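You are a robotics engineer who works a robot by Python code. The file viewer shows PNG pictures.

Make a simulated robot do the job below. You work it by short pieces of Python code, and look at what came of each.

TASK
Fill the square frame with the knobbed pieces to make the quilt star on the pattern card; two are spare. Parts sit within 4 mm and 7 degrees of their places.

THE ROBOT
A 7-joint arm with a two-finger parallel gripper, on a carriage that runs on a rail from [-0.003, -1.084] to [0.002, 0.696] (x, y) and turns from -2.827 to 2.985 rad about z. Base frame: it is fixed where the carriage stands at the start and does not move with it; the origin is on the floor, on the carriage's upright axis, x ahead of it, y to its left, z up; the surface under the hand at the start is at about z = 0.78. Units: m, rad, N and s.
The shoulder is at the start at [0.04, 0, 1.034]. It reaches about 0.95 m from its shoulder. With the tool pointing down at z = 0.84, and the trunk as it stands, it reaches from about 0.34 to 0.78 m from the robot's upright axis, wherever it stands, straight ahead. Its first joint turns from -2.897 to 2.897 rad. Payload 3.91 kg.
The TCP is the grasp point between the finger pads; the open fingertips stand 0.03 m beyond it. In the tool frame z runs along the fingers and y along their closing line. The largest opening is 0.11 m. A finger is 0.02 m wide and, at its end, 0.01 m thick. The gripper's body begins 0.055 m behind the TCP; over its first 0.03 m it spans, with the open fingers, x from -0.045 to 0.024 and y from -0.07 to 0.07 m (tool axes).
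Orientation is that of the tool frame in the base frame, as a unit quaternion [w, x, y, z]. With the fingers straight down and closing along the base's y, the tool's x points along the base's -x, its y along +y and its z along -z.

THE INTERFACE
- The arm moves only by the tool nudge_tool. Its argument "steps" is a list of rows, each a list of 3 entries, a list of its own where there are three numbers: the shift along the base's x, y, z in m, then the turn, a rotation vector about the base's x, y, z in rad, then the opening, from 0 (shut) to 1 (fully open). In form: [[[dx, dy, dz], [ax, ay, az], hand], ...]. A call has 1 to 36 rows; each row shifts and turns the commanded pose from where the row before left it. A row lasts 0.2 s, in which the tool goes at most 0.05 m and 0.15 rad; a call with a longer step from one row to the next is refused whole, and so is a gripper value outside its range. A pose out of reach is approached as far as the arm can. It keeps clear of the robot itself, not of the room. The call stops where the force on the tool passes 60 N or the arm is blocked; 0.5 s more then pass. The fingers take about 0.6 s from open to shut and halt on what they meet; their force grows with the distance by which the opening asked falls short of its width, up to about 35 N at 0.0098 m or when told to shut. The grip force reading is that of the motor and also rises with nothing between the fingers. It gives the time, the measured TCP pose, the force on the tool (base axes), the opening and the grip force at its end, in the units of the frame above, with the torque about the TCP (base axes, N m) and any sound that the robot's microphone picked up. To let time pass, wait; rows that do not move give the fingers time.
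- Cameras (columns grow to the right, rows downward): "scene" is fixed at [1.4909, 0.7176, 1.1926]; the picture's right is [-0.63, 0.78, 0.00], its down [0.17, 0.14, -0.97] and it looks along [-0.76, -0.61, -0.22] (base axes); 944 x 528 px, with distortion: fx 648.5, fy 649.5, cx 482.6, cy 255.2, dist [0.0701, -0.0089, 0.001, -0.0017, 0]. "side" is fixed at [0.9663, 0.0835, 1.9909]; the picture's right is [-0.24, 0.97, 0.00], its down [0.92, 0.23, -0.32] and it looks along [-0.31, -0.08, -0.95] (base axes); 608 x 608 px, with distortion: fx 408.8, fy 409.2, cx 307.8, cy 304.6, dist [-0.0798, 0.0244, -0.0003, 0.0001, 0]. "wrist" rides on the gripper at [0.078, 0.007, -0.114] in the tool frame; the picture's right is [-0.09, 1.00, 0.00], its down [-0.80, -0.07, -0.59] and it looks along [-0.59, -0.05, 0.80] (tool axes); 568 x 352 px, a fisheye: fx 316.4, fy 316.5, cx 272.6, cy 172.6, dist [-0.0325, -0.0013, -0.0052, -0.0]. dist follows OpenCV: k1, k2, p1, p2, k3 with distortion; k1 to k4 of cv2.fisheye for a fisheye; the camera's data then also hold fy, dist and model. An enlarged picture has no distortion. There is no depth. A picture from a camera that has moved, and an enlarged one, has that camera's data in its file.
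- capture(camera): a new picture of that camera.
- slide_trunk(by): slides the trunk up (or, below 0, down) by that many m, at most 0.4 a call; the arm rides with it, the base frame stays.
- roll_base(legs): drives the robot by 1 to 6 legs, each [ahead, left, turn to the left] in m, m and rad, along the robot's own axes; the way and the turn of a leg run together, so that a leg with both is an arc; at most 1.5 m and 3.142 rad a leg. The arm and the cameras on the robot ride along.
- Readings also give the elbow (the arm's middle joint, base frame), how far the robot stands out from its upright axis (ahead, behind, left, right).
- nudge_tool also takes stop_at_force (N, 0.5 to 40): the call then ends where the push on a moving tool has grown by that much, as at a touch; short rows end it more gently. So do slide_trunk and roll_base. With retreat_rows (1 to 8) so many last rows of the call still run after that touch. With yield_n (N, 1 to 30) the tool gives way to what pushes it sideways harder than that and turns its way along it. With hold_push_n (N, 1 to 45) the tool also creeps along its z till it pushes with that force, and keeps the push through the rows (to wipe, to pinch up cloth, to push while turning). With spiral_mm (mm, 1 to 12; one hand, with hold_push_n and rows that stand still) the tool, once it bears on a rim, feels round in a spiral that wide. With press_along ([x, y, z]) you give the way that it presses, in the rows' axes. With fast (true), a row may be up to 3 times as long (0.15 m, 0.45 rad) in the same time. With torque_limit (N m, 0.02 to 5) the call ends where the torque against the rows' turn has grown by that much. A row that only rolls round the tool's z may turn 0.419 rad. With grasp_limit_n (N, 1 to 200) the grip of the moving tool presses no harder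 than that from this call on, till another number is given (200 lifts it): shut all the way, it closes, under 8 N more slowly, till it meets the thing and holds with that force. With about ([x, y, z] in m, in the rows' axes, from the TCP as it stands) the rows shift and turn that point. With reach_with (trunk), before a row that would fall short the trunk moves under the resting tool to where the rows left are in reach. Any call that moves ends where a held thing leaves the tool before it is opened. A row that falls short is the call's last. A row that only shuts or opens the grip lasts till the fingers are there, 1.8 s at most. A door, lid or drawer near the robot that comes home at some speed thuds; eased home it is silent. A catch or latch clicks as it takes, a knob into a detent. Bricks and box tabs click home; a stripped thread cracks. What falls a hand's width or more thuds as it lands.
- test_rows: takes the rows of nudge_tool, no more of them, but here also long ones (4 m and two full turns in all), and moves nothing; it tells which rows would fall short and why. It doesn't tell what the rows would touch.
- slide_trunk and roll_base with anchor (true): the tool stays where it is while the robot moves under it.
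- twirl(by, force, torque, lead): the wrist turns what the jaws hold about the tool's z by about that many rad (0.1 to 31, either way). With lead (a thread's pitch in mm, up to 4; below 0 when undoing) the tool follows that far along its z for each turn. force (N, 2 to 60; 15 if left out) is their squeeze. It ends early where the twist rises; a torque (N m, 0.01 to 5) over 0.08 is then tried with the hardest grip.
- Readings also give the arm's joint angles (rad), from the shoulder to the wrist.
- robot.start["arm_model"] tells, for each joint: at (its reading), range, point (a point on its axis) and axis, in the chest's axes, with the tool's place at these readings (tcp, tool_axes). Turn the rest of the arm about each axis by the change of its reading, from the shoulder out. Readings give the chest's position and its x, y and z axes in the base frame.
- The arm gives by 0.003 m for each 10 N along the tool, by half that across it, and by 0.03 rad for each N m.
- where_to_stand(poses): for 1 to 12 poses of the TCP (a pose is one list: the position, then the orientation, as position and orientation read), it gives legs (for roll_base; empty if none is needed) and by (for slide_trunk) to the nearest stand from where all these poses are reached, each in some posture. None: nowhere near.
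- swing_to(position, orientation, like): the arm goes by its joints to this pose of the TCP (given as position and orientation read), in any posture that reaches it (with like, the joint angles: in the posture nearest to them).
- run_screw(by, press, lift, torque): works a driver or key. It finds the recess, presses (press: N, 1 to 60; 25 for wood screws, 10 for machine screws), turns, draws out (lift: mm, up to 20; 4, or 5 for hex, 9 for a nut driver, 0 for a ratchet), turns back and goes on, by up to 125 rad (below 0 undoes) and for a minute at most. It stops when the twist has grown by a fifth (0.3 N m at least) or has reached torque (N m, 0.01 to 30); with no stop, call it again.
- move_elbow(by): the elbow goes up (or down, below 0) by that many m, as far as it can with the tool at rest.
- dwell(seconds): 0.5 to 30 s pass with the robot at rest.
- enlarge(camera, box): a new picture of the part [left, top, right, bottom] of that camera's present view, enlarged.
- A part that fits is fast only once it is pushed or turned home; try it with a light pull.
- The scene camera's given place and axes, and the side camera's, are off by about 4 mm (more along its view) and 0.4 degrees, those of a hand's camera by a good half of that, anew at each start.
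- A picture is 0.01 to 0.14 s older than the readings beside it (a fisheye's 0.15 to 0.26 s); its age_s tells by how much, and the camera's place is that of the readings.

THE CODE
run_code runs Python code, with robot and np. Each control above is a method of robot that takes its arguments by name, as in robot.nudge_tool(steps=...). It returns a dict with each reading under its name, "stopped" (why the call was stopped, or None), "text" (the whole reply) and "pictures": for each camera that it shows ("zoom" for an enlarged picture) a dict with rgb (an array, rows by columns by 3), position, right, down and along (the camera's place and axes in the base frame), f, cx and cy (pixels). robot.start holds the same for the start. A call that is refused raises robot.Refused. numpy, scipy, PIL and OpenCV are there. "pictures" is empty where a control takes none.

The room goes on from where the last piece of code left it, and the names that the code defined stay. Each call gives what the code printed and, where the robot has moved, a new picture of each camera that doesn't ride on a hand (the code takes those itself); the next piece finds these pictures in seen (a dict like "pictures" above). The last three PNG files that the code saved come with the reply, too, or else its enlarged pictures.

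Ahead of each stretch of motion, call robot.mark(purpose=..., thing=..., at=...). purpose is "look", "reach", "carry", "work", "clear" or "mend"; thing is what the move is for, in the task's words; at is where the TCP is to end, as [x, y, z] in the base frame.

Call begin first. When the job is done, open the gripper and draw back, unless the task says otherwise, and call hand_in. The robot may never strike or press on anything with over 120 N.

Request:
begin()

```text
The code runs in /workdir/runs/start0.
time: 0.0
position: [0.4313, -0.1787, 1.1245]
orientation: [0.0, 0.0, 1.0, 0.0]
force: [0.1, 0.4, 0.5]
ft_torque: [-0.01, -0.03, -0.01]
opening: 0.11
gripper_force: 0.1
joint angles: [0.457, 0.103, 0.033, 1.794, -0.003, 1.244, -0.422]
elbow: [0.1111, -0.0325, 1.4098]
trunk travel left (down, up): [-0.479, 0.111]
robot x, y, heading: [-0.0014, -0.0024, -0.002]
stands out: [0.483, 0.209, 0.906, 1.295]
chest position: [0.0009, 0.0006, 1.034]
chest axes: [[1.0, 0.0, 0.0], [0.0, 1.0, 0.0], [0.0, 0.0, 1.0]]
at 0 s; pictures: scene, side
```

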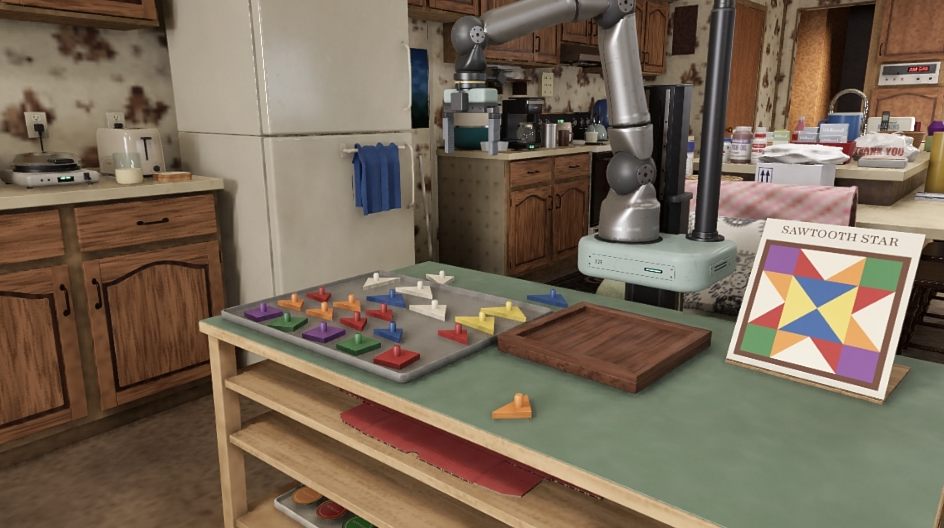

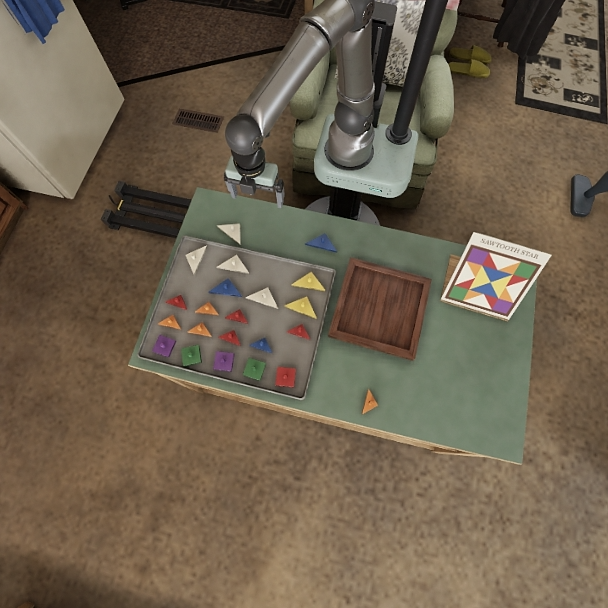

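```python
from PIL import Image
import cv2
print(robot.start.keys())
print(robot.start['arm_model'])
def save(p,name):
    Image.fromarray(p['rgb']).save(name)
def show(p): 
    print({k:(v if k!='rgb' else v.shape) for k,v in p.items()})
r=robot.enlarge(camera='side',box=[435,225,560,330]); z1=r['pictures']['zoom']; show(z1); save(z1,'a.png')
r=robot.enlarge(camera='side',box=[130,205,350,425]); z2=r['pictures']['zoom']; show(z2); save(z2,'b.png')
r=robot.enlarge(camera='scene',box=[715,205,935,415]); z3=r['pictures']['zoom']; show(z3); save(z3,'c.png')
print(r['text'])
```

```text
dict_keys(['stopped', 'text', 'time', 'position', 'orientation', 'force', 'ft_torque', 'opening', 'gripper_force', 'joint angles', 'elbow', 'trunk travel left (down, up)', 'robot x, y, heading', 'stands out', 'chest position', 'chest axes', 'pictures', 'arm_model'])
{'at': [0.45763, 0.10297, 0.03386, 1.79367, -0.00367, 1.24494, -0.42289], 'range': [[-2.86234, 2.86234], [-1.46608, 2.05949], [-2.56563, 2.56563], [0.03491, 2.56563], [-2.86234, 2.86234], [-2.00713, 2.00713], [-3.00197, 3.00197]], 'point': [[0.04, 0.0, -0.16], [0.04, 0.0, 0.0], [0.0505, -0.0052, 0.1134], [0.1093, -0.0327, 0.3741], [0.2198, -0.0826, 0.373], [0.4313, -0.1778, 0.2947], [0.4313, -0.1778, 0.2247]], 'axis': [[0.0, 0.0, -1.0], [0.4419, 0.8971, 0.0], [0.0922, -0.0454, 0.9947], [0.4115, 0.9114, 0.0035], [0.8639, -0.3888, -0.32], [0.4104, 0.9119, -0.0001], [0.0, -0.0001, -1.0]], 'slides': [False, False, False, False, False, False, False], 'tcp': [0.4313, -0.1778, 0.0897], 'tool_axes': [[-1.0, -0.0001, 0.0], [-0.0001, 1.0, -0.0001], [0.0, -0.0001, -1.0]]}
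{'position': array([0.9663, 0.0835, 1.9909]), 'right': array([-0.242 ,  0.9703,  0.    ]), 'down': array([ 0.9192,  0.2293, -0.3202]), 'along': array([-0.3107, -0.0775, -0.9473]), 'f': 1884.8, 'cx': -591.3, 'cy': 432.5, 'age_s': 0.038, 'rgb': (608, 608, 3)}
{'position': array([0.9663, 0.0835, 1.9909]), 'right': array([-0.242 ,  0.9703,  0.    ]), 'down': array([ 0.9192,  0.2293, -0.3202]), 'along': array([-0.3107, -0.0775, -0.9473]), 'f': 1107.8, 'cx': 492.5, 'cy': 274.8, 'age_s': 0.038, 'rgb': (608, 608, 3)}
{'position': array([1.4909, 0.7176, 1.1926]), 'right': array([-0.626 ,  0.7798,  0.    ]), 'down': array([ 0.1748,  0.1404, -0.9745]), 'along': array([-0.7599, -0.6101, -0.2242]), 'f': 1635.5, 'cx': -284.3, 'cy': 125.6, 'age_s': 0.019, 'rgb': (523, 944, 3)}
2.52 times; it has an f, cx and cy of its own
at 0 s; pictures: a.png, b.png, c.png
```

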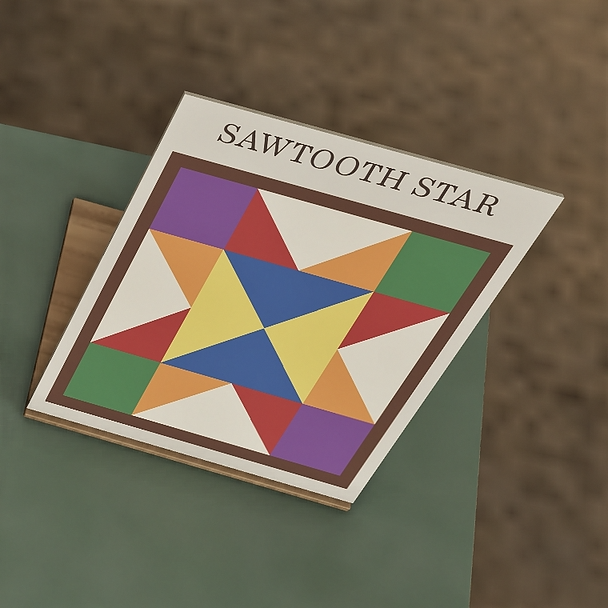

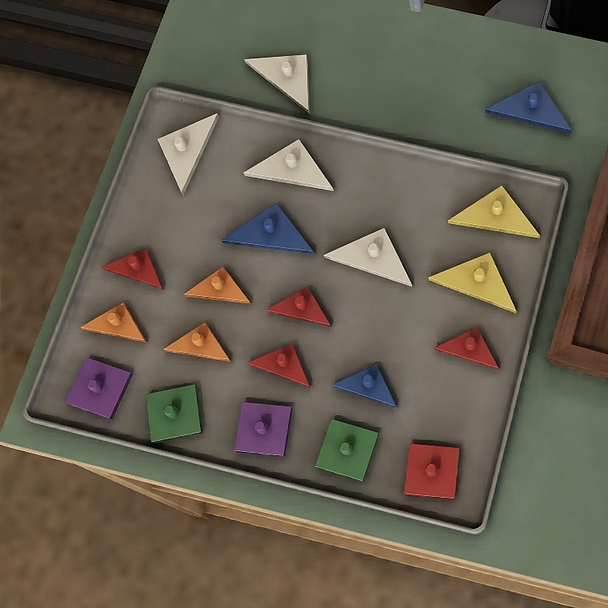

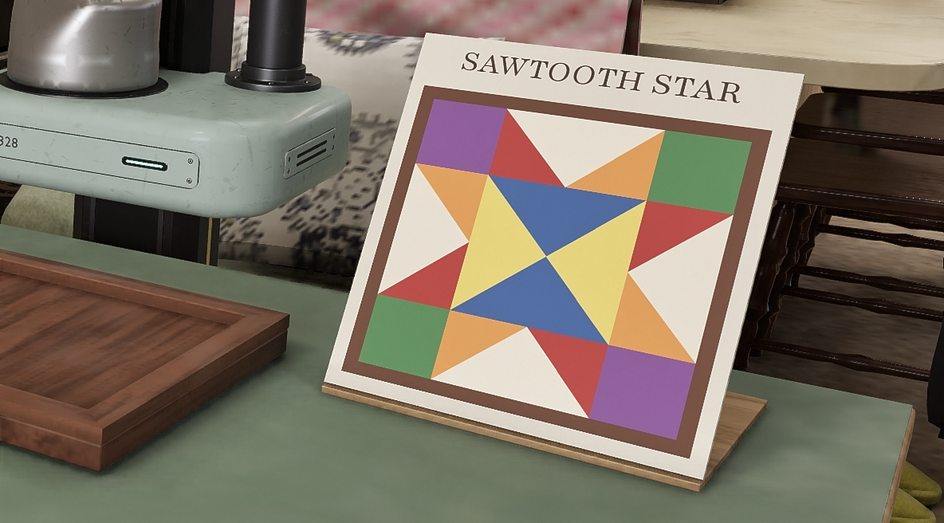

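```python
r=robot.enlarge(camera='side',box=[320,245,445,370]); zf=r['pictures']['zoom']; show(zf); save(zf,'a.png')
r=robot.enlarge(camera='scene',box=[485,280,725,415]); zf2=r['pictures']['zoom']; show(zf2); save(zf2,'b.png')
r=robot.enlarge(camera='scene',box=[215,240,555,400]); zt2=r['pictures']['zoom']; show(zt2); save(zt2,'c.png')
show(robot.start['pictures']['side'])
```

```text
{'position': array([0.9663, 0.0835, 1.9909]), 'right': array([-0.242 ,  0.9703,  0.    ]), 'down': array([ 0.9192,  0.2293, -0.3202]), 'along': array([-0.3107, -0.0775, -0.9473]), 'f': 1964.9, 'cx': -58.9, 'cy': 289.5, 'age_s': 0.038, 'rgb': (608, 608, 3)}
{'position': array([1.4909, 0.7176, 1.1926]), 'right': array([-0.626 ,  0.7798,  0.    ]), 'down': array([ 0.1748,  0.1404, -0.9745]), 'along': array([-0.7599, -0.6101, -0.2242]), 'f': 2524.8, 'cx': -1.0, 'cy': -95.2, 'age_s': 0.019, 'rgb': (523, 944, 3)}
{'position': array([1.4909, 0.7176, 1.1926]), 'right': array([-0.626 ,  0.7798,  0.    ]), 'down': array([ 0.1748,  0.1404, -0.9745]), 'along': array([-0.7599, -0.6101, -0.2242]), 'f': 1819.4, 'cx': 740.8, 'cy': 80.8, 'age_s': 0.019, 'rgb': (523, 944, 3)}
{'position': array([0.9663, 0.0835, 1.9909]), 'right': array([-0.242 ,  0.9703,  0.    ]), 'down': array([ 0.9192,  0.2293, -0.3202]), 'along': array([-0.3107, -0.0775, -0.9473]), 'f': 408.8, 'cx': 307.8, 'cy': 304.6, 'fy': 409.2, 'dist': array([-0.0798,  0.0244, -0.0003,  0.0001,  0.    ]), 'model': 'radial', 'age_s': 0.038, 'rgb': (608, 608, 3)}
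at 0 s; pictures: a.png, b.png, c.png
```

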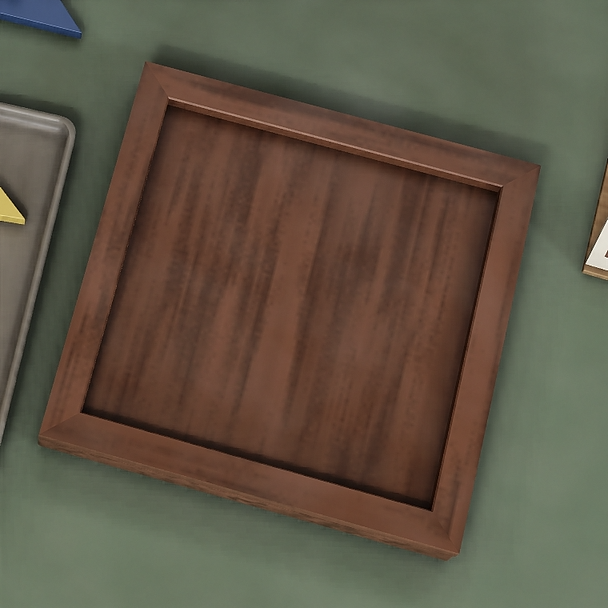

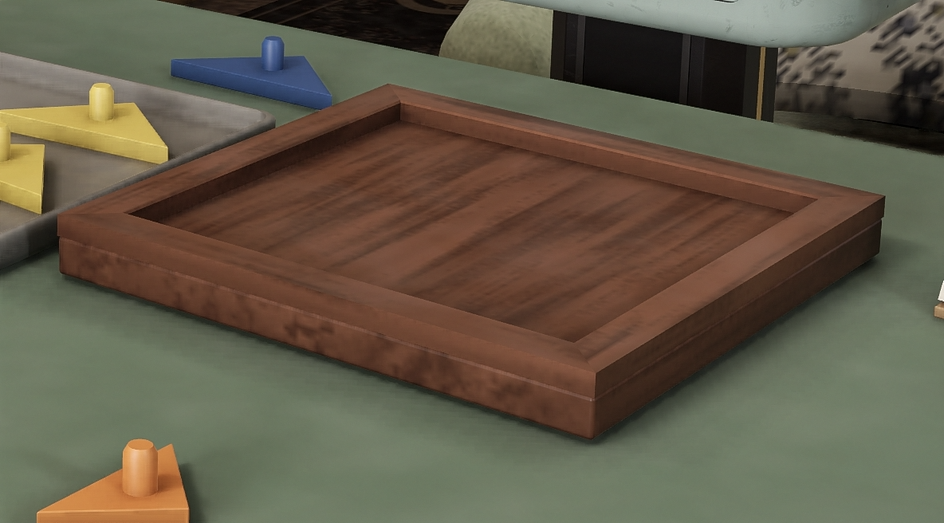

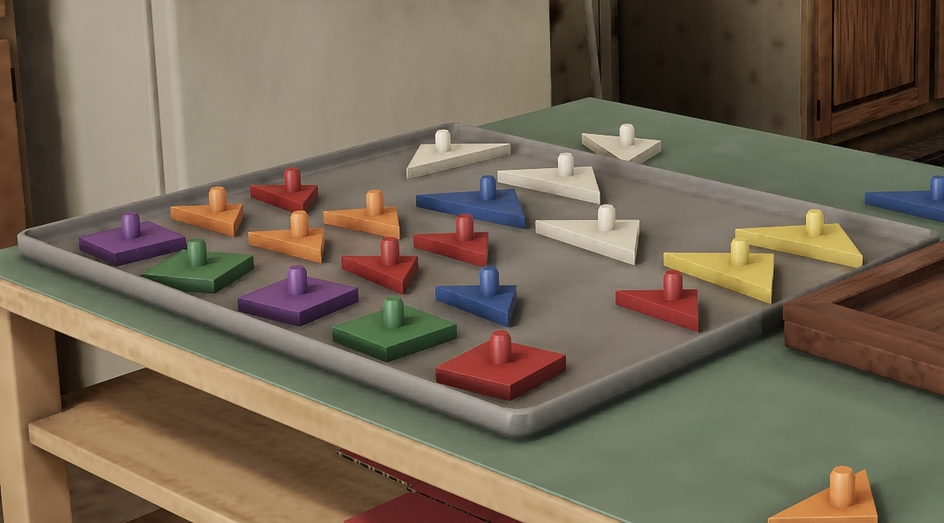

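```python
from scipy.spatial.transform import Rotation as Rot
from scipy.optimize import least_squares
np.set_printoptions(precision=4,suppress=True,linewidth=150)
def Rcam(p):
    R=np.array([p['right'],p['down'],p['along']],float)
    u,s,vt=np.linalg.svd(R); return u@vt
def ray(p,uv):
    d=np.array([(uv[0]-p['cx'])/p['f'],(uv[1]-p['cy'])/p['f'],1.]); d=Rcam(p).T@d
    return np.array(p['position'],float),d/np.linalg.norm(d)
def onz(p,uv,z):
    o,d=ray(p,uv); return o+d*(z-o[2])/d[2]
def tri(obs):
    A=np.zeros((3,3));b=np.zeros(3);rs=[ray(p,uv) for p,uv in obs]
    for o,d in rs:
        M=np.eye(3)-np.outer(d,d);A+=M;b+=M@o
    x=np.linalg.solve(A,b)
    return x,[np.linalg.norm(np.cross(x-o,d)) for o,d in rs]
def proj(p,X):
    Y=(np.atleast_2d(X)-p['position'])@Rcam(p).T
    return np.c_[p['cx']+p['f']*Y[:,0]/Y[:,2],p['cy']+p['f']*Y[:,1]/Y[:,2]]
for a,b in [((146,62),(388,84)),((540,165),(885,196)),((459,553),(596,373)),((38,437),(58,213)),((168,97),(399,99)),((503,186),(817,200)),((433,511),(574,342)),((81,412),(126,213))]:
    print(tri([(zf,a),(zf2,b)]))
print()
for a,b in [((431,467),(500,333)),((346,445),(393,299)),((260,424),(297,268)),((170,407),(197,241)),((94,381),(131,214)),((497,205),(815,211)),((286,66),(627,125)),((179,141),(443,131))]:
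    print(tri([(z2,a),(zt2,b)]))
```

```text
(array([0.3872, 0.084 , 0.8065]), [np.float64(0.005316813700052871), np.float64(0.00531681370005275)])
(array([0.3979, 0.3481, 0.8067]), [np.float64(0.004811566954928157), np.float64(0.004811566954928202)])
(array([0.6641, 0.3363, 0.8082]), [np.float64(0.0037121631000497906), np.float64(0.0037121631000499897)])
(array([0.654 , 0.0724, 0.8089]), [np.float64(0.005361874492261037), np.float64(0.0053618744922611285)])
(array([0.409 , 0.1033, 0.8075]), [np.float64(0.005168391729988393), np.float64(0.005168391729988309)])
(array([0.4187, 0.326 , 0.806 ]), [np.float64(0.0036036764430329065), np.float64(0.0036036764430329472)])
(array([0.6423, 0.3166, 0.8084]), [np.float64(0.00365753898699621), np.float64(0.0036575389869961)])
(array([0.6321, 0.0943, 0.8077]), [np.float64(0.004753457207064893), np.float64(0.004753457207064885)])

(array([ 0.8012, -0.0215,  0.8112]), [np.float64(0.004123910701164331), np.float64(0.004123910701164425)])
(array([ 0.8005, -0.116 ,  0.8107]), [np.float64(0.0038951751008862545), np.float64(0.0038951751008861834)])
(array([ 0.8002, -0.2117,  0.8103]), [np.float64(0.004912902091731987), np.float64(0.004912902091732038)])
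(array([ 0.8059, -0.3121,  0.8098]), [np.float64(0.004915037114901056), np.float64(0.004915037114900883)])
(array([ 0.7985, -0.4019,  0.81  ]), [np.float64(0.0051702239186279565), np.float64(0.005170223918627891)])
(array([ 0.4915, -0.0242,  0.8101]), [np.float64(0.005850758784393013), np.float64(0.0058507587843929345)])
(array([ 0.3732, -0.3151,  0.8034]), [np.float64(0.007582147547137794), np.float64(0.0075821475471378845)])
(array([ 0.5018, -0.4054,  0.8099]), [np.float64(0.007174540072626436), np.float64(0.0071745400726265125)])
at 0 s; pictures: none, as the robot has not moved
```

```python
r=robot.capture(camera='wrist'); w0=r['pictures']['wrist']; show(w0); save(w0,'a.png')
r=robot.enlarge(camera='side',box=[205,125,305,225]); g1=r['pictures']['zoom']; show(g1); save(g1,'b.png')
r=robot.enlarge(camera='scene',box=[395,70,555,160]); g2=r['pictures']['zoom']; show(g2); save(g2,'c.png')
```

```text
{'position': array([ 0.3541, -0.173 ,  1.2382]), 'right': array([ 0.0877,  0.9961, -0.0003]), 'down': array([ 0.8013, -0.0703,  0.5942]), 'along': array([ 0.5919, -0.0523, -0.8043]), 'f': 316.4, 'cx': 272.6, 'cy': 172.6, 'fy': 316.5, 'dist': array([-0.0325, -0.0013, -0.0052, -0.    ]), 'model': 'fisheye', 'age_s': 0.185, 'rgb': (352, 568, 3)}
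{'position': array([0.9663, 0.0835, 1.9909]), 'right': array([-0.242 ,  0.9703,  0.    ]), 'down': array([ 0.9192,  0.2293, -0.3202]), 'along': array([-0.3107, -0.0775, -0.9473]), 'f': 2409.4, 'cx': 620.9, 'cy': 1077.8, 'age_s': 0.038, 'rgb': (608, 608, 3)}
{'position': array([1.4909, 0.7176, 1.1926]), 'right': array([-0.626 ,  0.7798,  0.    ]), 'down': array([ 0.1748,  0.1404, -0.9745]), 'along': array([-0.7599, -0.6101, -0.2242]), 'f': 3800.0, 'cx': 515.8, 'cy': 1078.2, 'age_s': 0.019, 'rgb': (523, 944, 3)}
at 0 s; pictures: a.png, b.png, c.png
```

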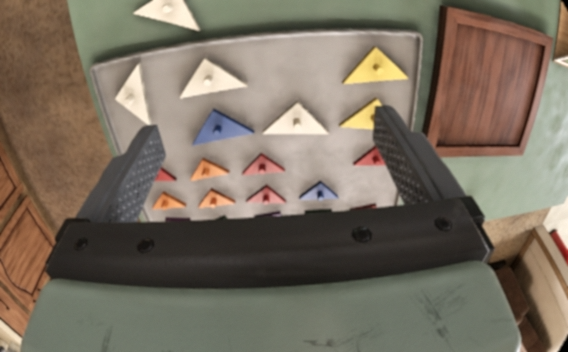

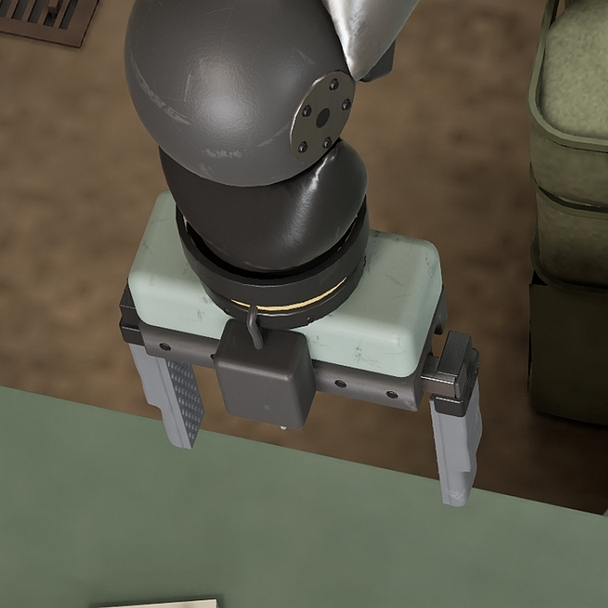

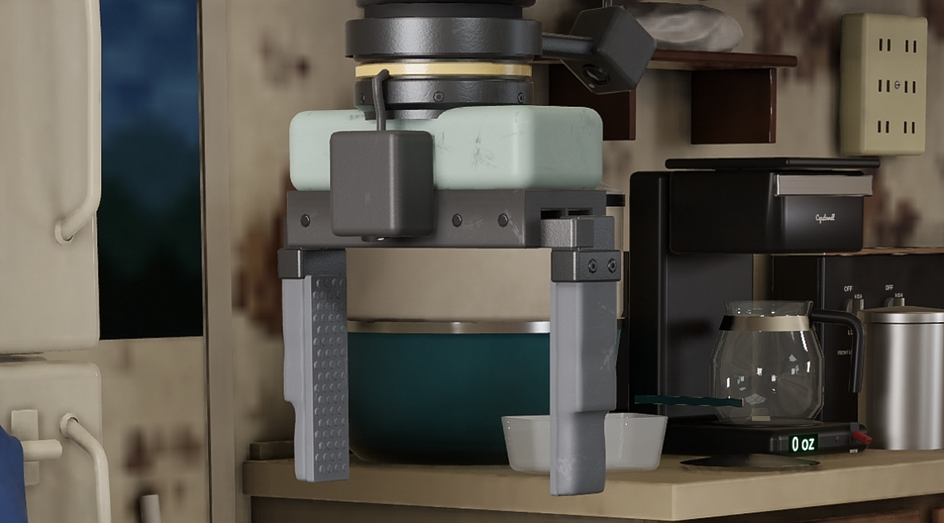

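```python
r=robot.enlarge(camera='scene',box=[470,380,560,430]); p=r['pictures']['zoom']; show(p); save(p,'a.png')
r=robot.enlarge(camera='side',box=[200,310,301,411]); p=r['pictures']['zoom']; show(p); save(p,'b.png')
r=robot.enlarge(camera='wrist',box=[170,40,340,150]); p=r['pictures']['zoom']; show(p); save(p,'c.png'); print(r['text'])
```

```text
{'position': array([1.4909, 0.7176, 1.1926]), 'right': array([-0.626 ,  0.7798,  0.    ]), 'down': array([ 0.1748,  0.1404, -0.9745]), 'along': array([-0.7599, -0.6101, -0.2242]), 'f': 6827.1, 'cx': 131.5, 'cy': -1305.3, 'age_s': 0.019, 'rgb': (523, 944, 3)}
{'position': array([0.9663, 0.0835, 1.9909]), 'right': array([-0.242 ,  0.9703,  0.    ]), 'down': array([ 0.9192,  0.2293, -0.3202]), 'along': array([-0.3107, -0.0775, -0.9473]), 'f': 2431.9, 'cx': 648.1, 'cy': -31.9, 'age_s': 0.038, 'rgb': (608, 608, 3)}
{'position': array([ 0.3541, -0.173 ,  1.2382]), 'right': array([ 0.0877,  0.9961, -0.0003]), 'down': array([ 0.8013, -0.0703,  0.5942]), 'along': array([ 0.5919, -0.0523, -0.8043]), 'f': 954.5, 'cx': 346.0, 'cy': 541.6, 'age_s': 0.185, 'rgb': (568, 568, 3)}
3.02 times; it has an f, cx and cy of its own
at 0 s; pictures: a.png, b.png, c.png
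```

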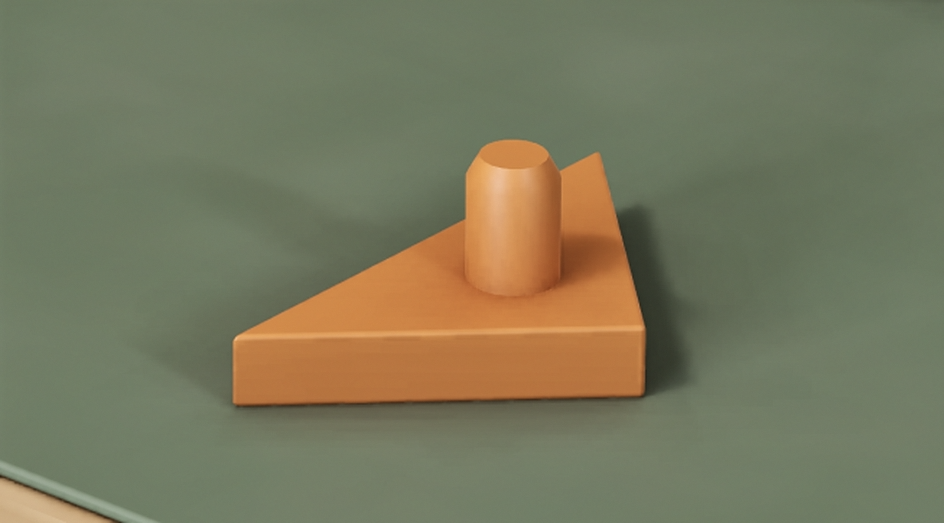

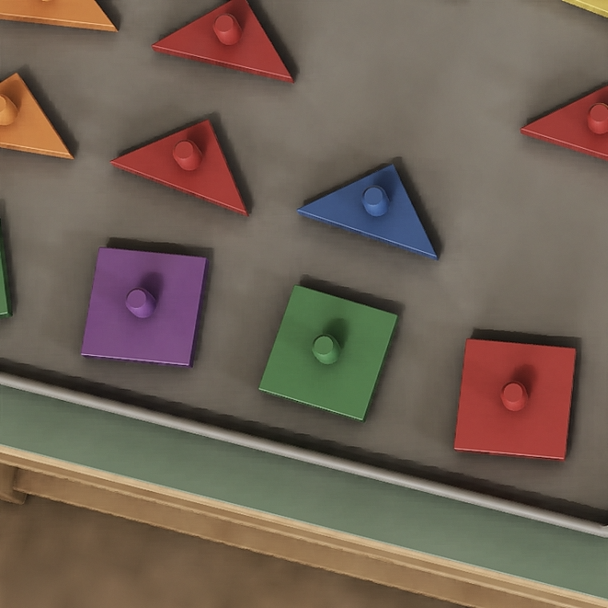

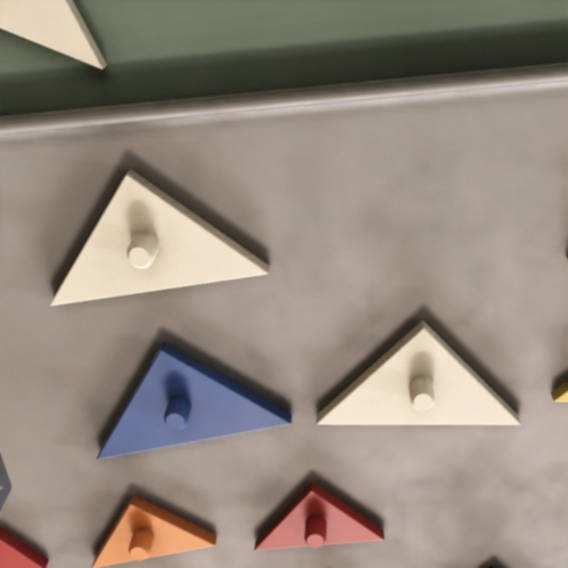

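```python
px={'W1':[(307,54),(245,60),(309,110)],'W2':[(158,139),(217,114),(182,192)],'W3':[(299,139),(244,173),(333,190)],'W4':[(384,228),(324,256),(412,285)],
'B1':[(538,81),(486,109),(571,131)],'B2':[(276,203),(222,239),(315,252)],'Y1':[(502,185),(448,221),(540,237)],'Y2':[(489,252),(429,279),(516,312)],
'R1':[(148,247),(103,267),(164,289)],'R2':[(307,285),(267,308),(331,325)],'R3':[(292,343),(248,362),(310,386)],'R4':[(477,327),(434,347),(498,367)],
'O1':[(224,265),(184,290),(250,303)],'O2':[(123,303),(81,326),(146,341)],'O3':[(205,322),(164,348),(230,360)],'b':[(377,362),(333,384),(397,406)],
'P1':[(83,356),(131,369),(114,418),(66,404)],'G1':[(147,391),(196,383),(201,433),(151,441)],'P2':[(242,401),(292,405),(285,455),(235,451)],'G2':[(333,418),(379,431),(363,480),(316,465)],'r':[(410,442),(459,446),(455,498),(405,494)]}
kind=lambda n:'L' if n[0] in 'WBY' else ('S' if n[0] in 'ROb' else 'Q')
init={}
for n,v in px.items():
    z=0.79 if n in('W1','B1') else 0.793
    P=np.array([onz(z2,u,z) for u in v]); c=P.mean(0); d=P[0]-c
    init[n]=[c[0],c[1],np.arctan2(d[1],d[0])]
    print(n,c,np.degrees(init[n][2]).round(1),[round(np.linalg.norm(P[i]-P[(i+1)%len(P)])*1000,1) for i in range(len(P))])
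def projfull(p,X):
    Y=(np.atleast_2d(X)-p['position'])@Rcam(p).T
    K=np.array([[p['f'],0,p['cx']],[0,p.get('fy',p['f']),p['cy']],[0,0,1.]])
    if p.get('model')=='fisheye':
        return cv2.fisheye.projectPoints(Y.reshape(-1,1,3),np.zeros(3),np.zeros(3),K,np.array(p['dist'],float))[0].reshape(-1,2)
    return cv2.projectPoints(Y,np.zeros(3),np.zeros(3),K,np.array(p.get('dist',np.zeros(5)),float))[0].reshape(-1,2)
SIDE=robot.start['pictures']['side']; SCENE=robot.start['pictures']['scene']
r=robot.enlarge(camera='side',box=[330,362,410,442]); zo=r['pictures']['zoom']; save(zo,'a.png')
r=robot.enlarge(camera='wrist',box=[410,0,568,170]); wf0=r['pictures']['zoom']; save(wf0,'b.png'); show(wf0)
```

```text
W1 [ 0.383  -0.3203  0.79  ] 154.8 [np.float64(75.9), np.float64(106.5), np.float64(76.6)]
W2 [ 0.5074 -0.4063  0.793 ] -95.0 [np.float64(75.3), np.float64(106.6), np.float64(76.7)]
W3 [ 0.5006 -0.2766  0.793 ] -175.7 [np.float64(76.4), np.float64(108.0), np.float64(78.9)]
W4 [ 0.5847 -0.1528  0.793 ] 176.0 [np.float64(76.0), np.float64(107.7), np.float64(77.3)]
B1 [ 0.3536 -0.0207  0.79  ] -179.2 [np.float64(73.6), np.float64(105.9), np.float64(77.4)]
B2 [ 0.5838 -0.276   0.793 ] -171.9 [np.float64(74.5), np.float64(109.3), np.float64(77.8)]
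Y1 [ 0.5001 -0.0279  0.793 ] -175.8 [np.float64(77.5), np.float64(108.3), np.float64(78.5)]
Y2 [ 0.5845 -0.0289  0.793 ] 174.1 [np.float64(75.8), np.float64(106.4), np.float64(78.2)]
R1 [ 0.663  -0.4097  0.793 ] 175.1 [np.float64(54.8), np.float64(77.0), np.float64(55.9)]
R2 [ 0.6617 -0.2149  0.793 ] -176.8 [np.float64(51.6), np.float64(75.9), np.float64(55.8)]
R3 [ 0.7307 -0.2149  0.793 ] 174.6 [np.float64(52.4), np.float64(75.5), np.float64(54.1)]
R4 [ 0.6621 -0.0187  0.793 ] 174.6 [np.float64(53.2), np.float64(75.0), np.float64(51.8)]
O1 [ 0.6616 -0.3128  0.793 ] -173.6 [np.float64(52.6), np.float64(77.6), np.float64(56.2)]
O2 [ 0.7316 -0.4108  0.793 ] -176.9 [np.float64(51.9), np.float64(76.8), np.float64(53.9)]
O3 [ 0.7311 -0.3126  0.793 ] -175.0 [np.float64(52.8), np.float64(76.0), np.float64(54.1)]
b [ 0.7299 -0.1161  0.793 ] 176.1 [np.float64(53.9), np.float64(75.5), np.float64(55.0)]
P1 [ 0.805  -0.4049  0.793 ] -134.6 [np.float64(57.0), np.float64(56.5), np.float64(56.6), np.float64(55.7)]
G1 [ 0.8117 -0.315   0.793 ] -112.3 [np.float64(54.0), np.float64(56.6), np.float64(54.3), np.float64(56.2)]
P2 [ 0.8048 -0.2142  0.793 ] -125.2 [np.float64(55.4), np.float64(55.1), np.float64(54.6), np.float64(55.2)]
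G2 [ 0.8041 -0.1187  0.793 ] -138.2 [np.float64(52.8), np.float64(55.2), np.float64(53.8), np.float64(53.7)]
r [ 0.8043 -0.0238  0.793 ] -126.6 [np.float64(53.4), np.float64(55.9), np.float64(53.7), np.float64(56.0)]
{'position': array([ 0.3541, -0.173 ,  1.2382]), 'right': array([ 0.0877,  0.9961, -0.0003]), 'down': array([ 0.8013, -0.0703,  0.5942]), 'along': array([ 0.5919, -0.0523, -0.8043]), 'f': 266.0, 'cx': -2.6, 'cy': 570.2, 'age_s': 0.185, 'rgb': (568, 568, 3)}
at 0 s; pictures: a.png, b.png
```

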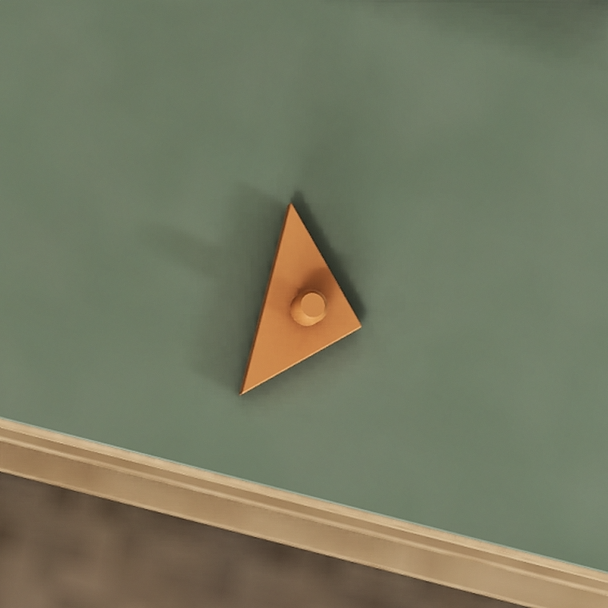

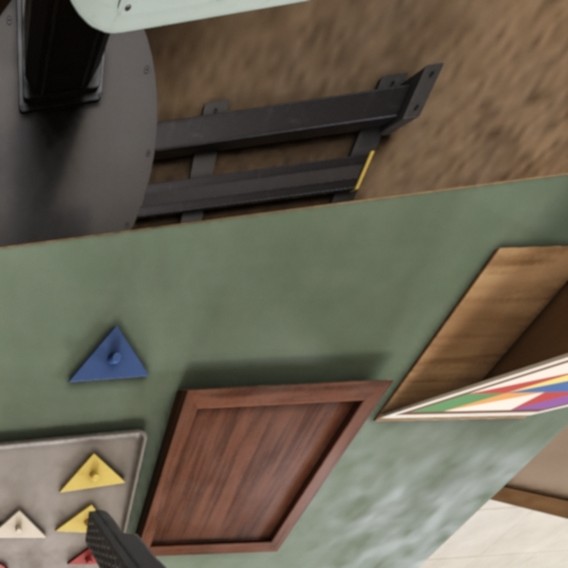

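```python
import time
P=np.array([onz(zo,u,0.79) for u in [(361,325),(291,204),(242,394)]]); c=P.mean(0); d=P[0]-c
init['O4']=[c[0],c[1],np.arctan2(d[1],d[0])]; print(init['O4'])
def zoom_at(cam,X,half,base=None):
    b={'side':SIDE,'scene':SCENE}.get(cam,base)
    u,v=projfull(b,X)[0]; H,W=b['rgb'].shape[:2]
    hx,hy=half
    l=int(np.clip(u-hx,0,W-2*hx)); t=int(np.clip(v-hy,0,H-2*hy))
    p=robot.enlarge(camera=cam,box=[l,t,l+2*hx,t+2*hy])['pictures']['zoom']; p['cam']=cam
    return p
t0=time.time()
V0={}
for n,(x,y,th) in init.items():
    V0[n,'side']=zoom_at('side',[x,y,0.795],(32,32))
    V0[n,'scene']=zoom_at('scene',[x,y,0.795],(54,30))
print(time.time()-t0)
for n in ['W1','W2','W3','W4','B2','Y1','O1','R2','R3','O3','b']:
    x,y,th=init[n]
    V0[n,'wrist']=zoom_at('wrist',[x,y,0.795],(44,44),w0)
print(time.time()-t0)
def montage(ims,cols,size,name):
    ims=[cv2.resize(i,size,interpolation=cv2.INTER_AREA) for i in ims]
    while len(ims)%cols: ims.append(np.zeros_like(ims[0]))
    Image.fromarray(np.vstack([np.hstack(ims[i:i+cols]) for i in range(0,len(ims),cols)])).save(name)
montage([V0[k]['rgb'] for k in V0 if k[1]=='side'],6,(250,250),'a.png')
montage([V0[k]['rgb'] for k in V0 if k[1]=='scene'],4,(378,209),'b.png')
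montage([V0[k]['rgb'] for k in V0 if k[1]=='wrist'],4,(300,300),'c.png')
```

```text
[np.float64(0.8192260970321268), np.float64(0.23035403657752637), np.float64(1.5397916996928624)]
31.590238094329834
40.317426681518555
at 0 s; pictures: a.png, b.png, c.png
```

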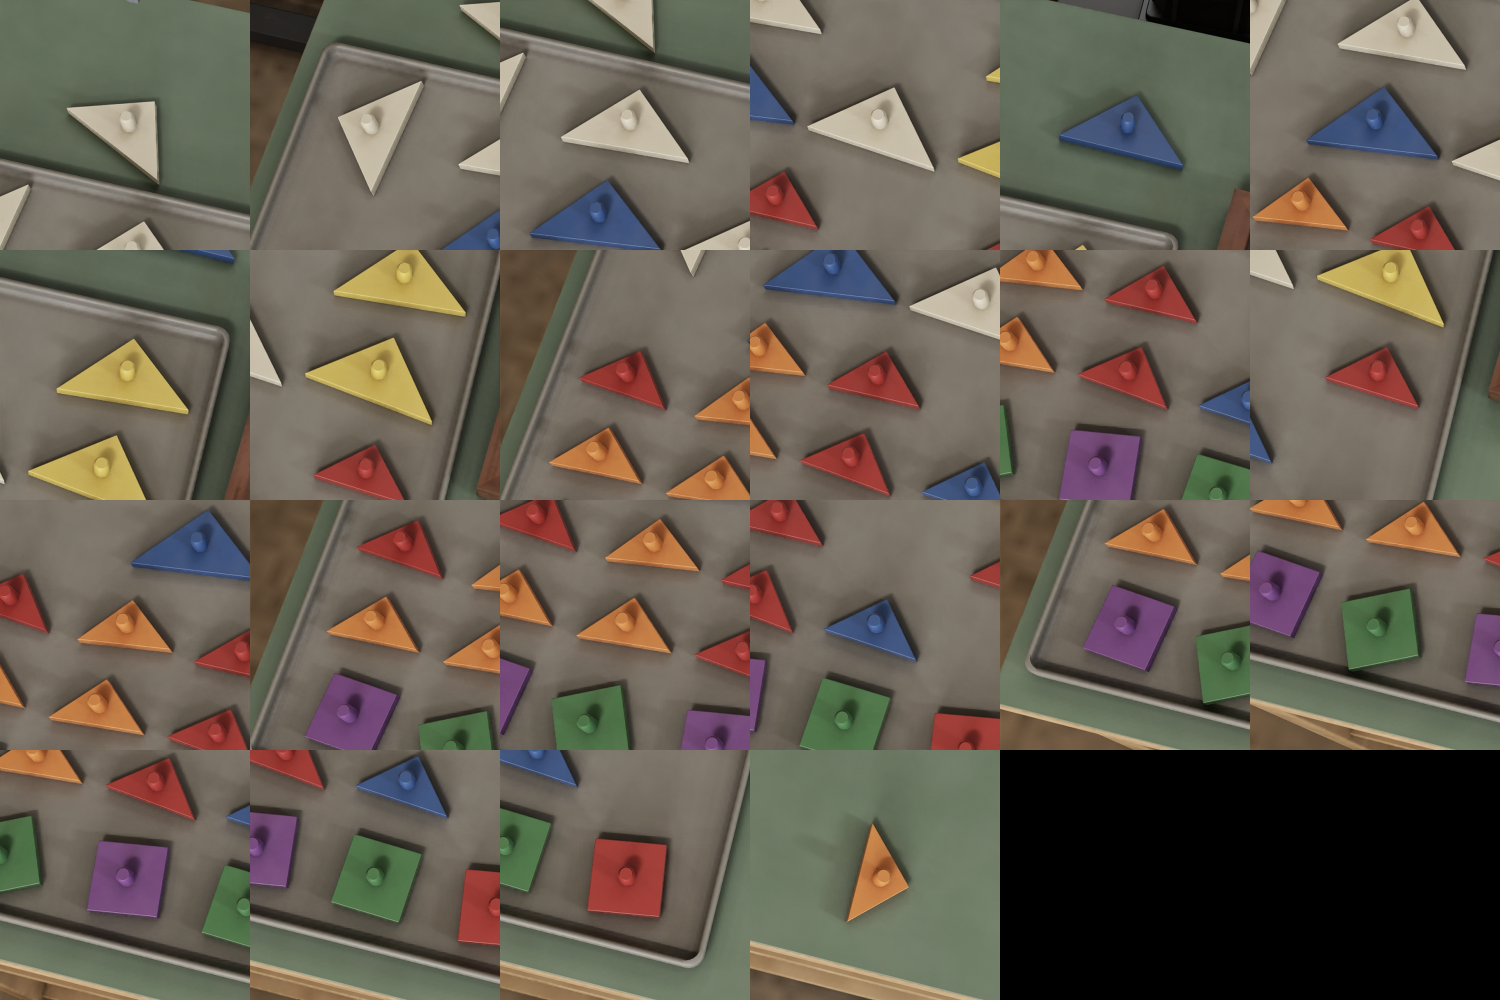

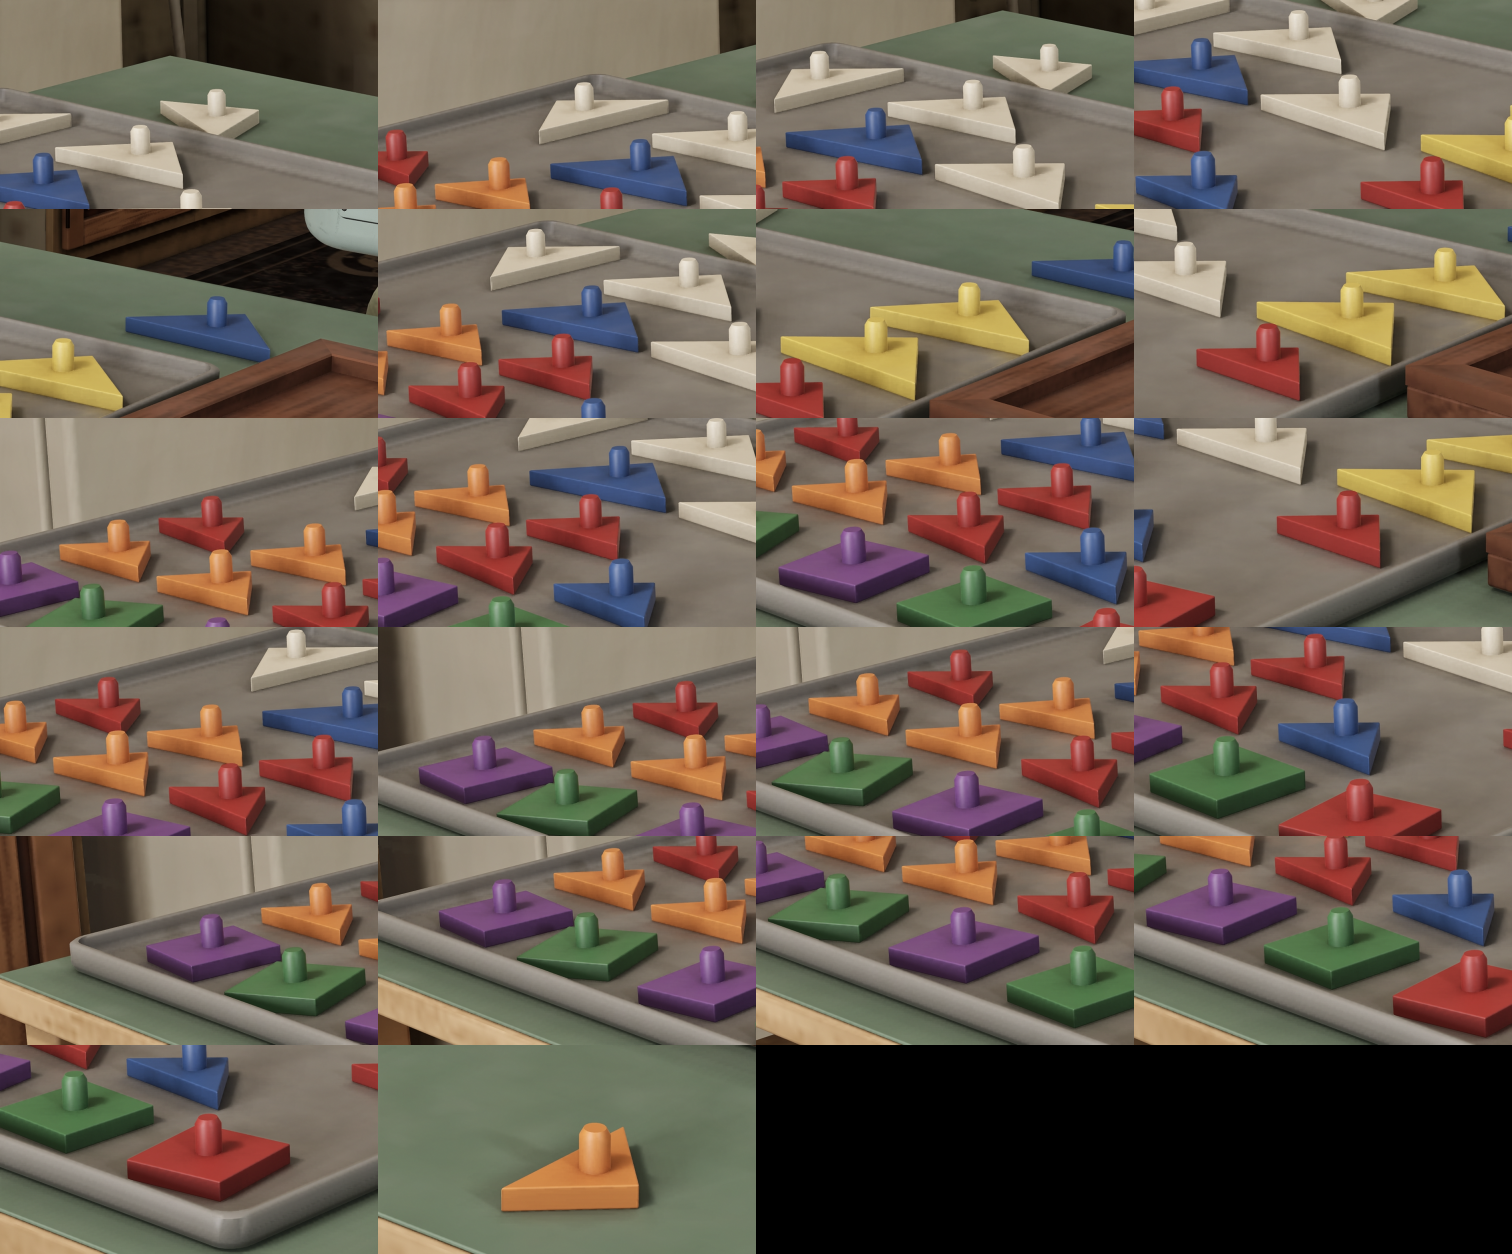

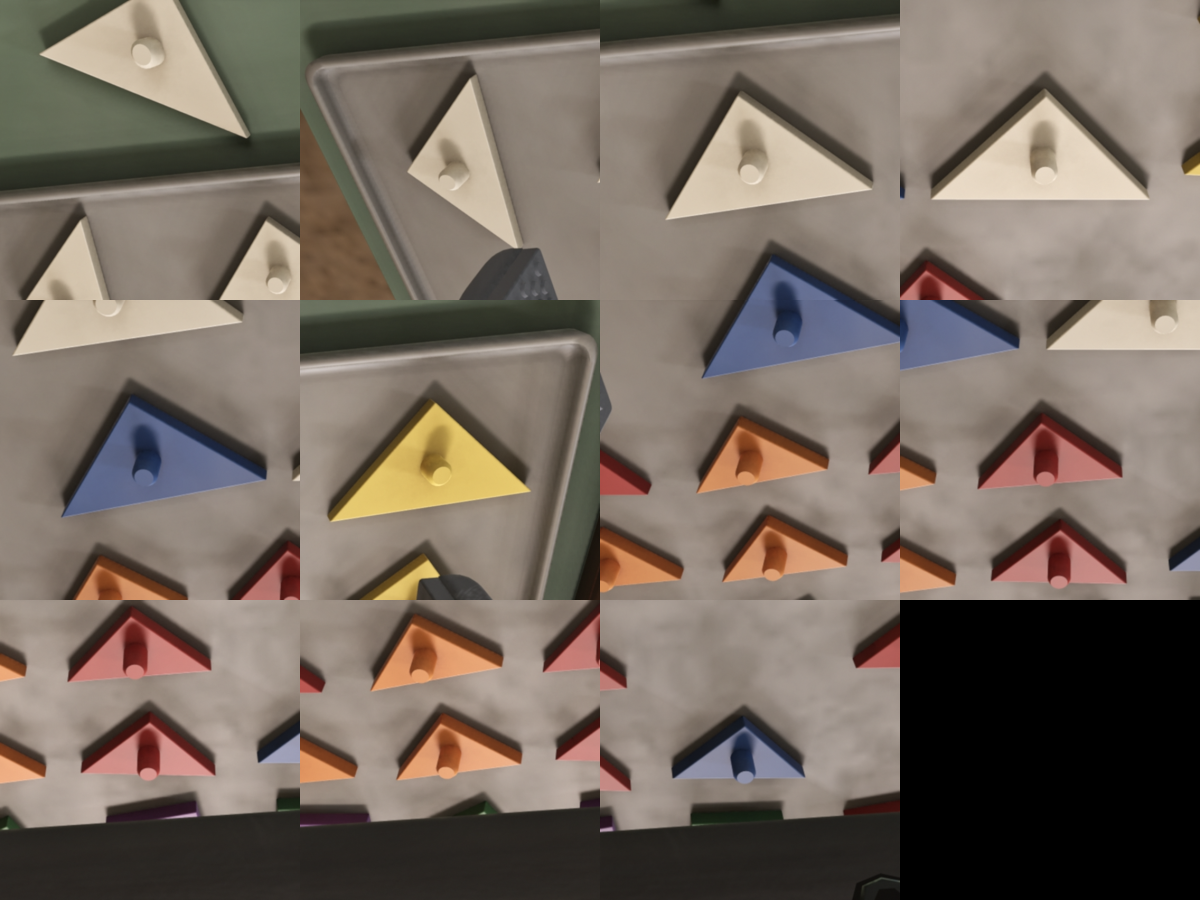

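```python
lib=r'''
from scipy.ndimage import map_coordinates, gaussian_filter, gaussian_filter1d
DN=['Q','S','L','t','kr','kh','kc','ktr','kS','kL']
def poly(k,d):
    if k=='Q':
        a=d[0]/np.sqrt(2); return np.array([[a,0],[0,a],[-a,0],[0,-a]]),np.zeros(2)
    a=(d[1] if k=='S' else d[2])/np.sqrt(2)
    return np.array([[2*a/3,0],[-a/3,a],[-a/3,-a]]),np.array([d[8] if k=='S' else d[9],0])
def locpt(k,d,s):
    V,K=poly(k,d)
    if s[0]=='e':
        _,i,t,l=s; q=V[i]*(1-t)+V[(i+1)%len(V)]*t; return np.array([q[0],q[1],l*d[3]])
    _,ph,l=s; u=np.array([np.cos(ph),np.sin(ph)])
    if s[0]=='k': q=K+d[4]*u; return np.array([q[0],q[1],d[3]+l*(d[5]-d[6])])
    q=K+d[7]*u; return np.array([q[0],q[1],d[3]+d[5]])
def campose(p,cc):
    R0=Rcam(p); return np.array(p['position'])+R0.T@cc[3:6], Rot.from_rotvec(cc[:3]).as_matrix()@R0
def projc(p,X,oR):
    Y=(np.atleast_2d(X)-oR[0])@oR[1].T
    return np.c_[p['cx']+p['f']*Y[:,0]/Y[:,2],p['cy']+p['f']*Y[:,1]/Y[:,2]]
def Rz(a): return np.array([[np.cos(a),-np.sin(a),0],[np.sin(a),np.cos(a),0],[0,0,1.]])
FEAT={'W':[.33,.33,.33],'B':[-1,0,1.2],'b':[-1,0,1.2],'Y':[.6,.6,-1],'R':[1.2,-1,0],'r':[1.2,-1,0],'O':[1.2,0,-1],'P':[.3,-1.1,1],'G':[-.7,1.2,-.3]}
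def piece_samples(k,d,Rw,tw,p,oR,ne=14,knobtop=False):
    V,K=poly(k,d); n=len(V); cl=Rw.T@(oR[0]-tw)
    S=[];T=[];O=[]
    nr=[np.array([(V[(i+1)%n]-V[i])[1],-(V[(i+1)%n]-V[i])[0]]) for i in range(n)]; nr=[x/np.linalg.norm(x) for x in nr]
    vis=[nr[i]@(cl[:2]-V[i])>0 for i in range(n)]
    for i in range(n):
        e=V[(i+1)%n]-V[i]; e=e/np.linalg.norm(e)
        for t in np.linspace(.08,.92,ne):
            S.append(('e',i,t,0 if vis[i] else 1)); T.append([e[0],e[1],0]); O.append([nr[i][0],nr[i][1],-1 if vis[i] else 1])
        el=abs(cl[2])/np.linalg.norm(cl)
        if vis[i]!=vis[i-1] and el<0.6 and (k=='Q' or i==0):
            for l in (.3,.5,.7):
                S.append(('e',i,0,l)); T.append([0,0,1]); o=nr[i]+nr[i-1]; O.append([o[0],o[1],0])
    nb=len(S)
    az=np.arctan2(cl[1]-K[1],cl[0]-K[0])
    for sg in(1,-1):
        ph=az+sg*np.arccos(min(1,d[4]/np.linalg.norm(cl[:2]-K)))
        for l in np.linspace(.1,.92,7):
            S.append(('k',ph,l)); T.append([0,0,1]); O.append([np.cos(ph),np.sin(ph),0])
    for ph in az+np.pi+np.linspace(-.7,.7,5):
        S.append(('t',ph,1)); T.append([-np.sin(ph),np.cos(ph),0]); O.append([np.cos(ph),np.sin(ph),1])
    L=np.array([locpt(k,d,s) for s in S]); f=lambda L:projc(p,L@Rw.T+tw,oR)
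    uv=f(L); tv=f(L+1e-4*np.array(T))-uv; ov=f(L+1e-4*np.array(O))-uv
    N=np.c_[tv[:,1],-tv[:,0]]; N/=np.linalg.norm(N,axis=1)[:,None]; N*=np.sign((N*ov).sum(1))[:,None]
    sc=p['f']/((tw-oR[0])@oR[1][2])
    hb=cv2.convexHull(f(np.array([[*v,z] for v in V for z in(0,d[3])])).astype(np.float32))
    hk=cv2.convexHull(f(np.array([locpt(k,d,s) for ph in np.linspace(0,6.28,20) for s in(('k',ph,0),('k',ph,1),('t',ph,1))])).astype(np.float32))
    keep=np.array([cv2.pointPolygonTest(hk if i<nb else hb,(float(uv[i,0]),float(uv[i,1])),True)<-0.0012*sc for i in range(len(S))])
    return [s for s,q in zip(S,keep) if q],uv[keep],N[keep],sc
def search(img,uv,N,rng,sig=1.2,wid=2,signed=True,minq=1.0,near=1.0):
    # img HxW or HxWx3; returns offsets along N of strongest fall (signed) or change
    H,W=img.shape[:2]; rr=int(np.ceil(rng+3*sig+1)); s=np.arange(-rr,rr+.01,.5); Tn=np.c_[-N[:,1],N[:,0]]
    P=uv[:,None,None,:]+s[None,:,None,None]*N[:,None,None,:]+np.arange(-wid,wid+1)[None,None,:,None]*Tn[:,None,None,:]
    ok=(P[...,0].min((1,2))>0)&(P[...,1].min((1,2))>0)&(P[...,0].max((1,2))<W-2)&(P[...,1].max((1,2))<H-2)
    ch=[img] if img.ndim==2 else [img[...,i] for i in range(3)]
    G=[gaussian_filter1d(map_coordinates(c,[P[...,1],P[...,0]],order=1,mode='nearest').mean(2),sig*2,axis=1,order=1)*2 for c in ch]
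    g=-G[0] if (signed and img.ndim==2) else np.sqrt(sum(x*x for x in G))
    gw=np.where(abs(s)<=rng,g*np.exp(-.5*near*(s/rng)**2),-1e9); j=np.clip(gw.argmax(1),1,len(s)-2); i=np.arange(len(uv))
    a,b,c=g[i,j-1],g[i,j],g[i,j+1]; den=a-2*b+c
    ok&=(b>minq)&(den<0)
    off=s[j]+.5*np.clip(.5*(a-c)/np.where(den<0,den,-1),-2,2)
    ok&=abs(off)<rng
    return off,ok,b
def featimg(p,n): return p['rgb'].astype(np.float32)@np.array(FEAT[n[0]],np.float32)
def meas_piece(n,d,Rw,tw,p,oR,rng_mm,mask=None,ne=14):
    k=kind(n); S,uv,N,sc=piece_samples(k,d,Rw,tw,p,oR,ne)
    off,ok,q=search(featimg(p,n),uv,N,max(2,rng_mm*1e-3*sc))
    if mask is not None: ok&=~mask(uv)
    S=[s for s,o in zip(S,ok) if o]; E=np.eye(len(d))
    A=np.array([[locpt(k,e,s) for e in E] for s in S]).reshape(-1,len(d),3).transpose(0,2,1)
    return dict(A=A,m=(uv+off[:,None]*N)[ok],N=N[ok],sc=sc,p=p,n=n,S=S)
def draw_piece(im,k,d,Rw,tw,p,oR,col=(0,255,255)):
    V,K=poly(k,d); f=lambda L:np.round(projc(p,np.array(L)@Rw.T+tw,oR)*16).astype(np.int32)
    for z in(0,d[3]): cv2.polylines(im,[f([[*v,z] for v in V])],True,col,1,cv2.LINE_AA,4)
    for t,l in(('k',0),('k',1),('t',1)): cv2.polylines(im,[f([locpt(k,d,(t,ph,l)) for ph in np.linspace(0,6.283,30)])],True,col,1,cv2.LINE_AA,4)
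'''
exec(lib)
# coarse start from hand-picked points
pairs=[((zf,a),(zf2,b),0) for a,b in [((146,62),(388,84)),((540,165),(885,196)),((459,553),(596,373)),((38,437),(58,213)),((168,97),(399,99)),((503,186),(817,200)),((433,511),(574,342)),((81,412),(126,213))]]
pairs+=[((z2,a),(zt2,b),1) for a,b in [((431,467),(500,333)),((346,445),(393,299)),((260,424),(297,268)),((170,407),(197,241)),((94,381),(131,214)),((497,205),(815,211)),((179,141),(443,131))]]
X0=np.array([tri([a,b])[0][:2] for a,b,_ in pairs])
sigc=np.array([.007,.007,.007,.004,.004,.006])
def res(x):
    r=[x[:6]/sigc,x[6:12]/sigc]; X=x[14:].reshape(-1,2)
    for (a,b,l),q in zip(pairs,X):
        Q=[*q,x[12+l]]
        r+= [projc(a[0],Q,campose(a[0],x[:6]))[0]-a[1],projc(b[0],Q,campose(b[0],x[6:12]))[0]-b[1]]
    return np.concatenate(r)
s=least_squares(res,np.r_[np.zeros(12),.807,.81,X0.ravel()],x_scale=.001,loss='soft_l1')
print(s.x[:14],np.abs(s.fun[12:]).mean())
CC={'side':s.x[:6],'scene':s.x[6:12],'wrist':np.zeros(6)}
dims=np.array([.054,.052,.075,.010,.006,.018,.003,.0045,0,0])
def onzc(p,uv,z,oR):
    d=oR[1].T@np.array([(uv[0]-p['cx'])/p['f'],(uv[1]-p['cy'])/p['f'],1.]); return oR[0]+d*(z-oR[0][2])/d[2]
ZT={'tray':s.x[13]-.028,'table':s.x[13]-.031}
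onT=lambda n:'table' if n in('W1','B1','O4') else 'tray'
PO={}
for n in init:
    pp,v=(z2,px[n]) if n!='O4' else (zo,[(361,325),(291,204),(242,394)])
    P=np.array([onzc(pp,u,ZT[onT(n)]+.008,campose(pp,CC['side'])) for u in v]); c=P.mean(0); d=P[0]-c
    PO[n]=np.array([c[0],c[1],np.arctan2(d[1],d[0])])
def over(key):
    n,cam=key;p=V0[key]; im=p['rgb'].copy()
    draw_piece(im,kind(n),dims,Rz(PO[n][2]),np.r_[PO[n][:2],ZT[onT(n)]],p,campose(p,CC[cam])); return im
ks=['W3','Y1','O1','R3']
montage([over((n,'side')) for n in ks]+[over((n,'wrist')) for n in ks],4,(400,400),'a.png')
montage([over((n,'scene')) for n in ks+['O4','G1']],2,(755,418),'b.png')
```

```text
[-0.0011  0.002  -0.0026  0.0016 -0.0004 -0.0014 -0.0026  0.0073  0.0001 -0.0015  0.0006  0.0013  0.8112  0.813 ] 0.5085537987522725
at 0 s; pictures: a.png, b.png
```

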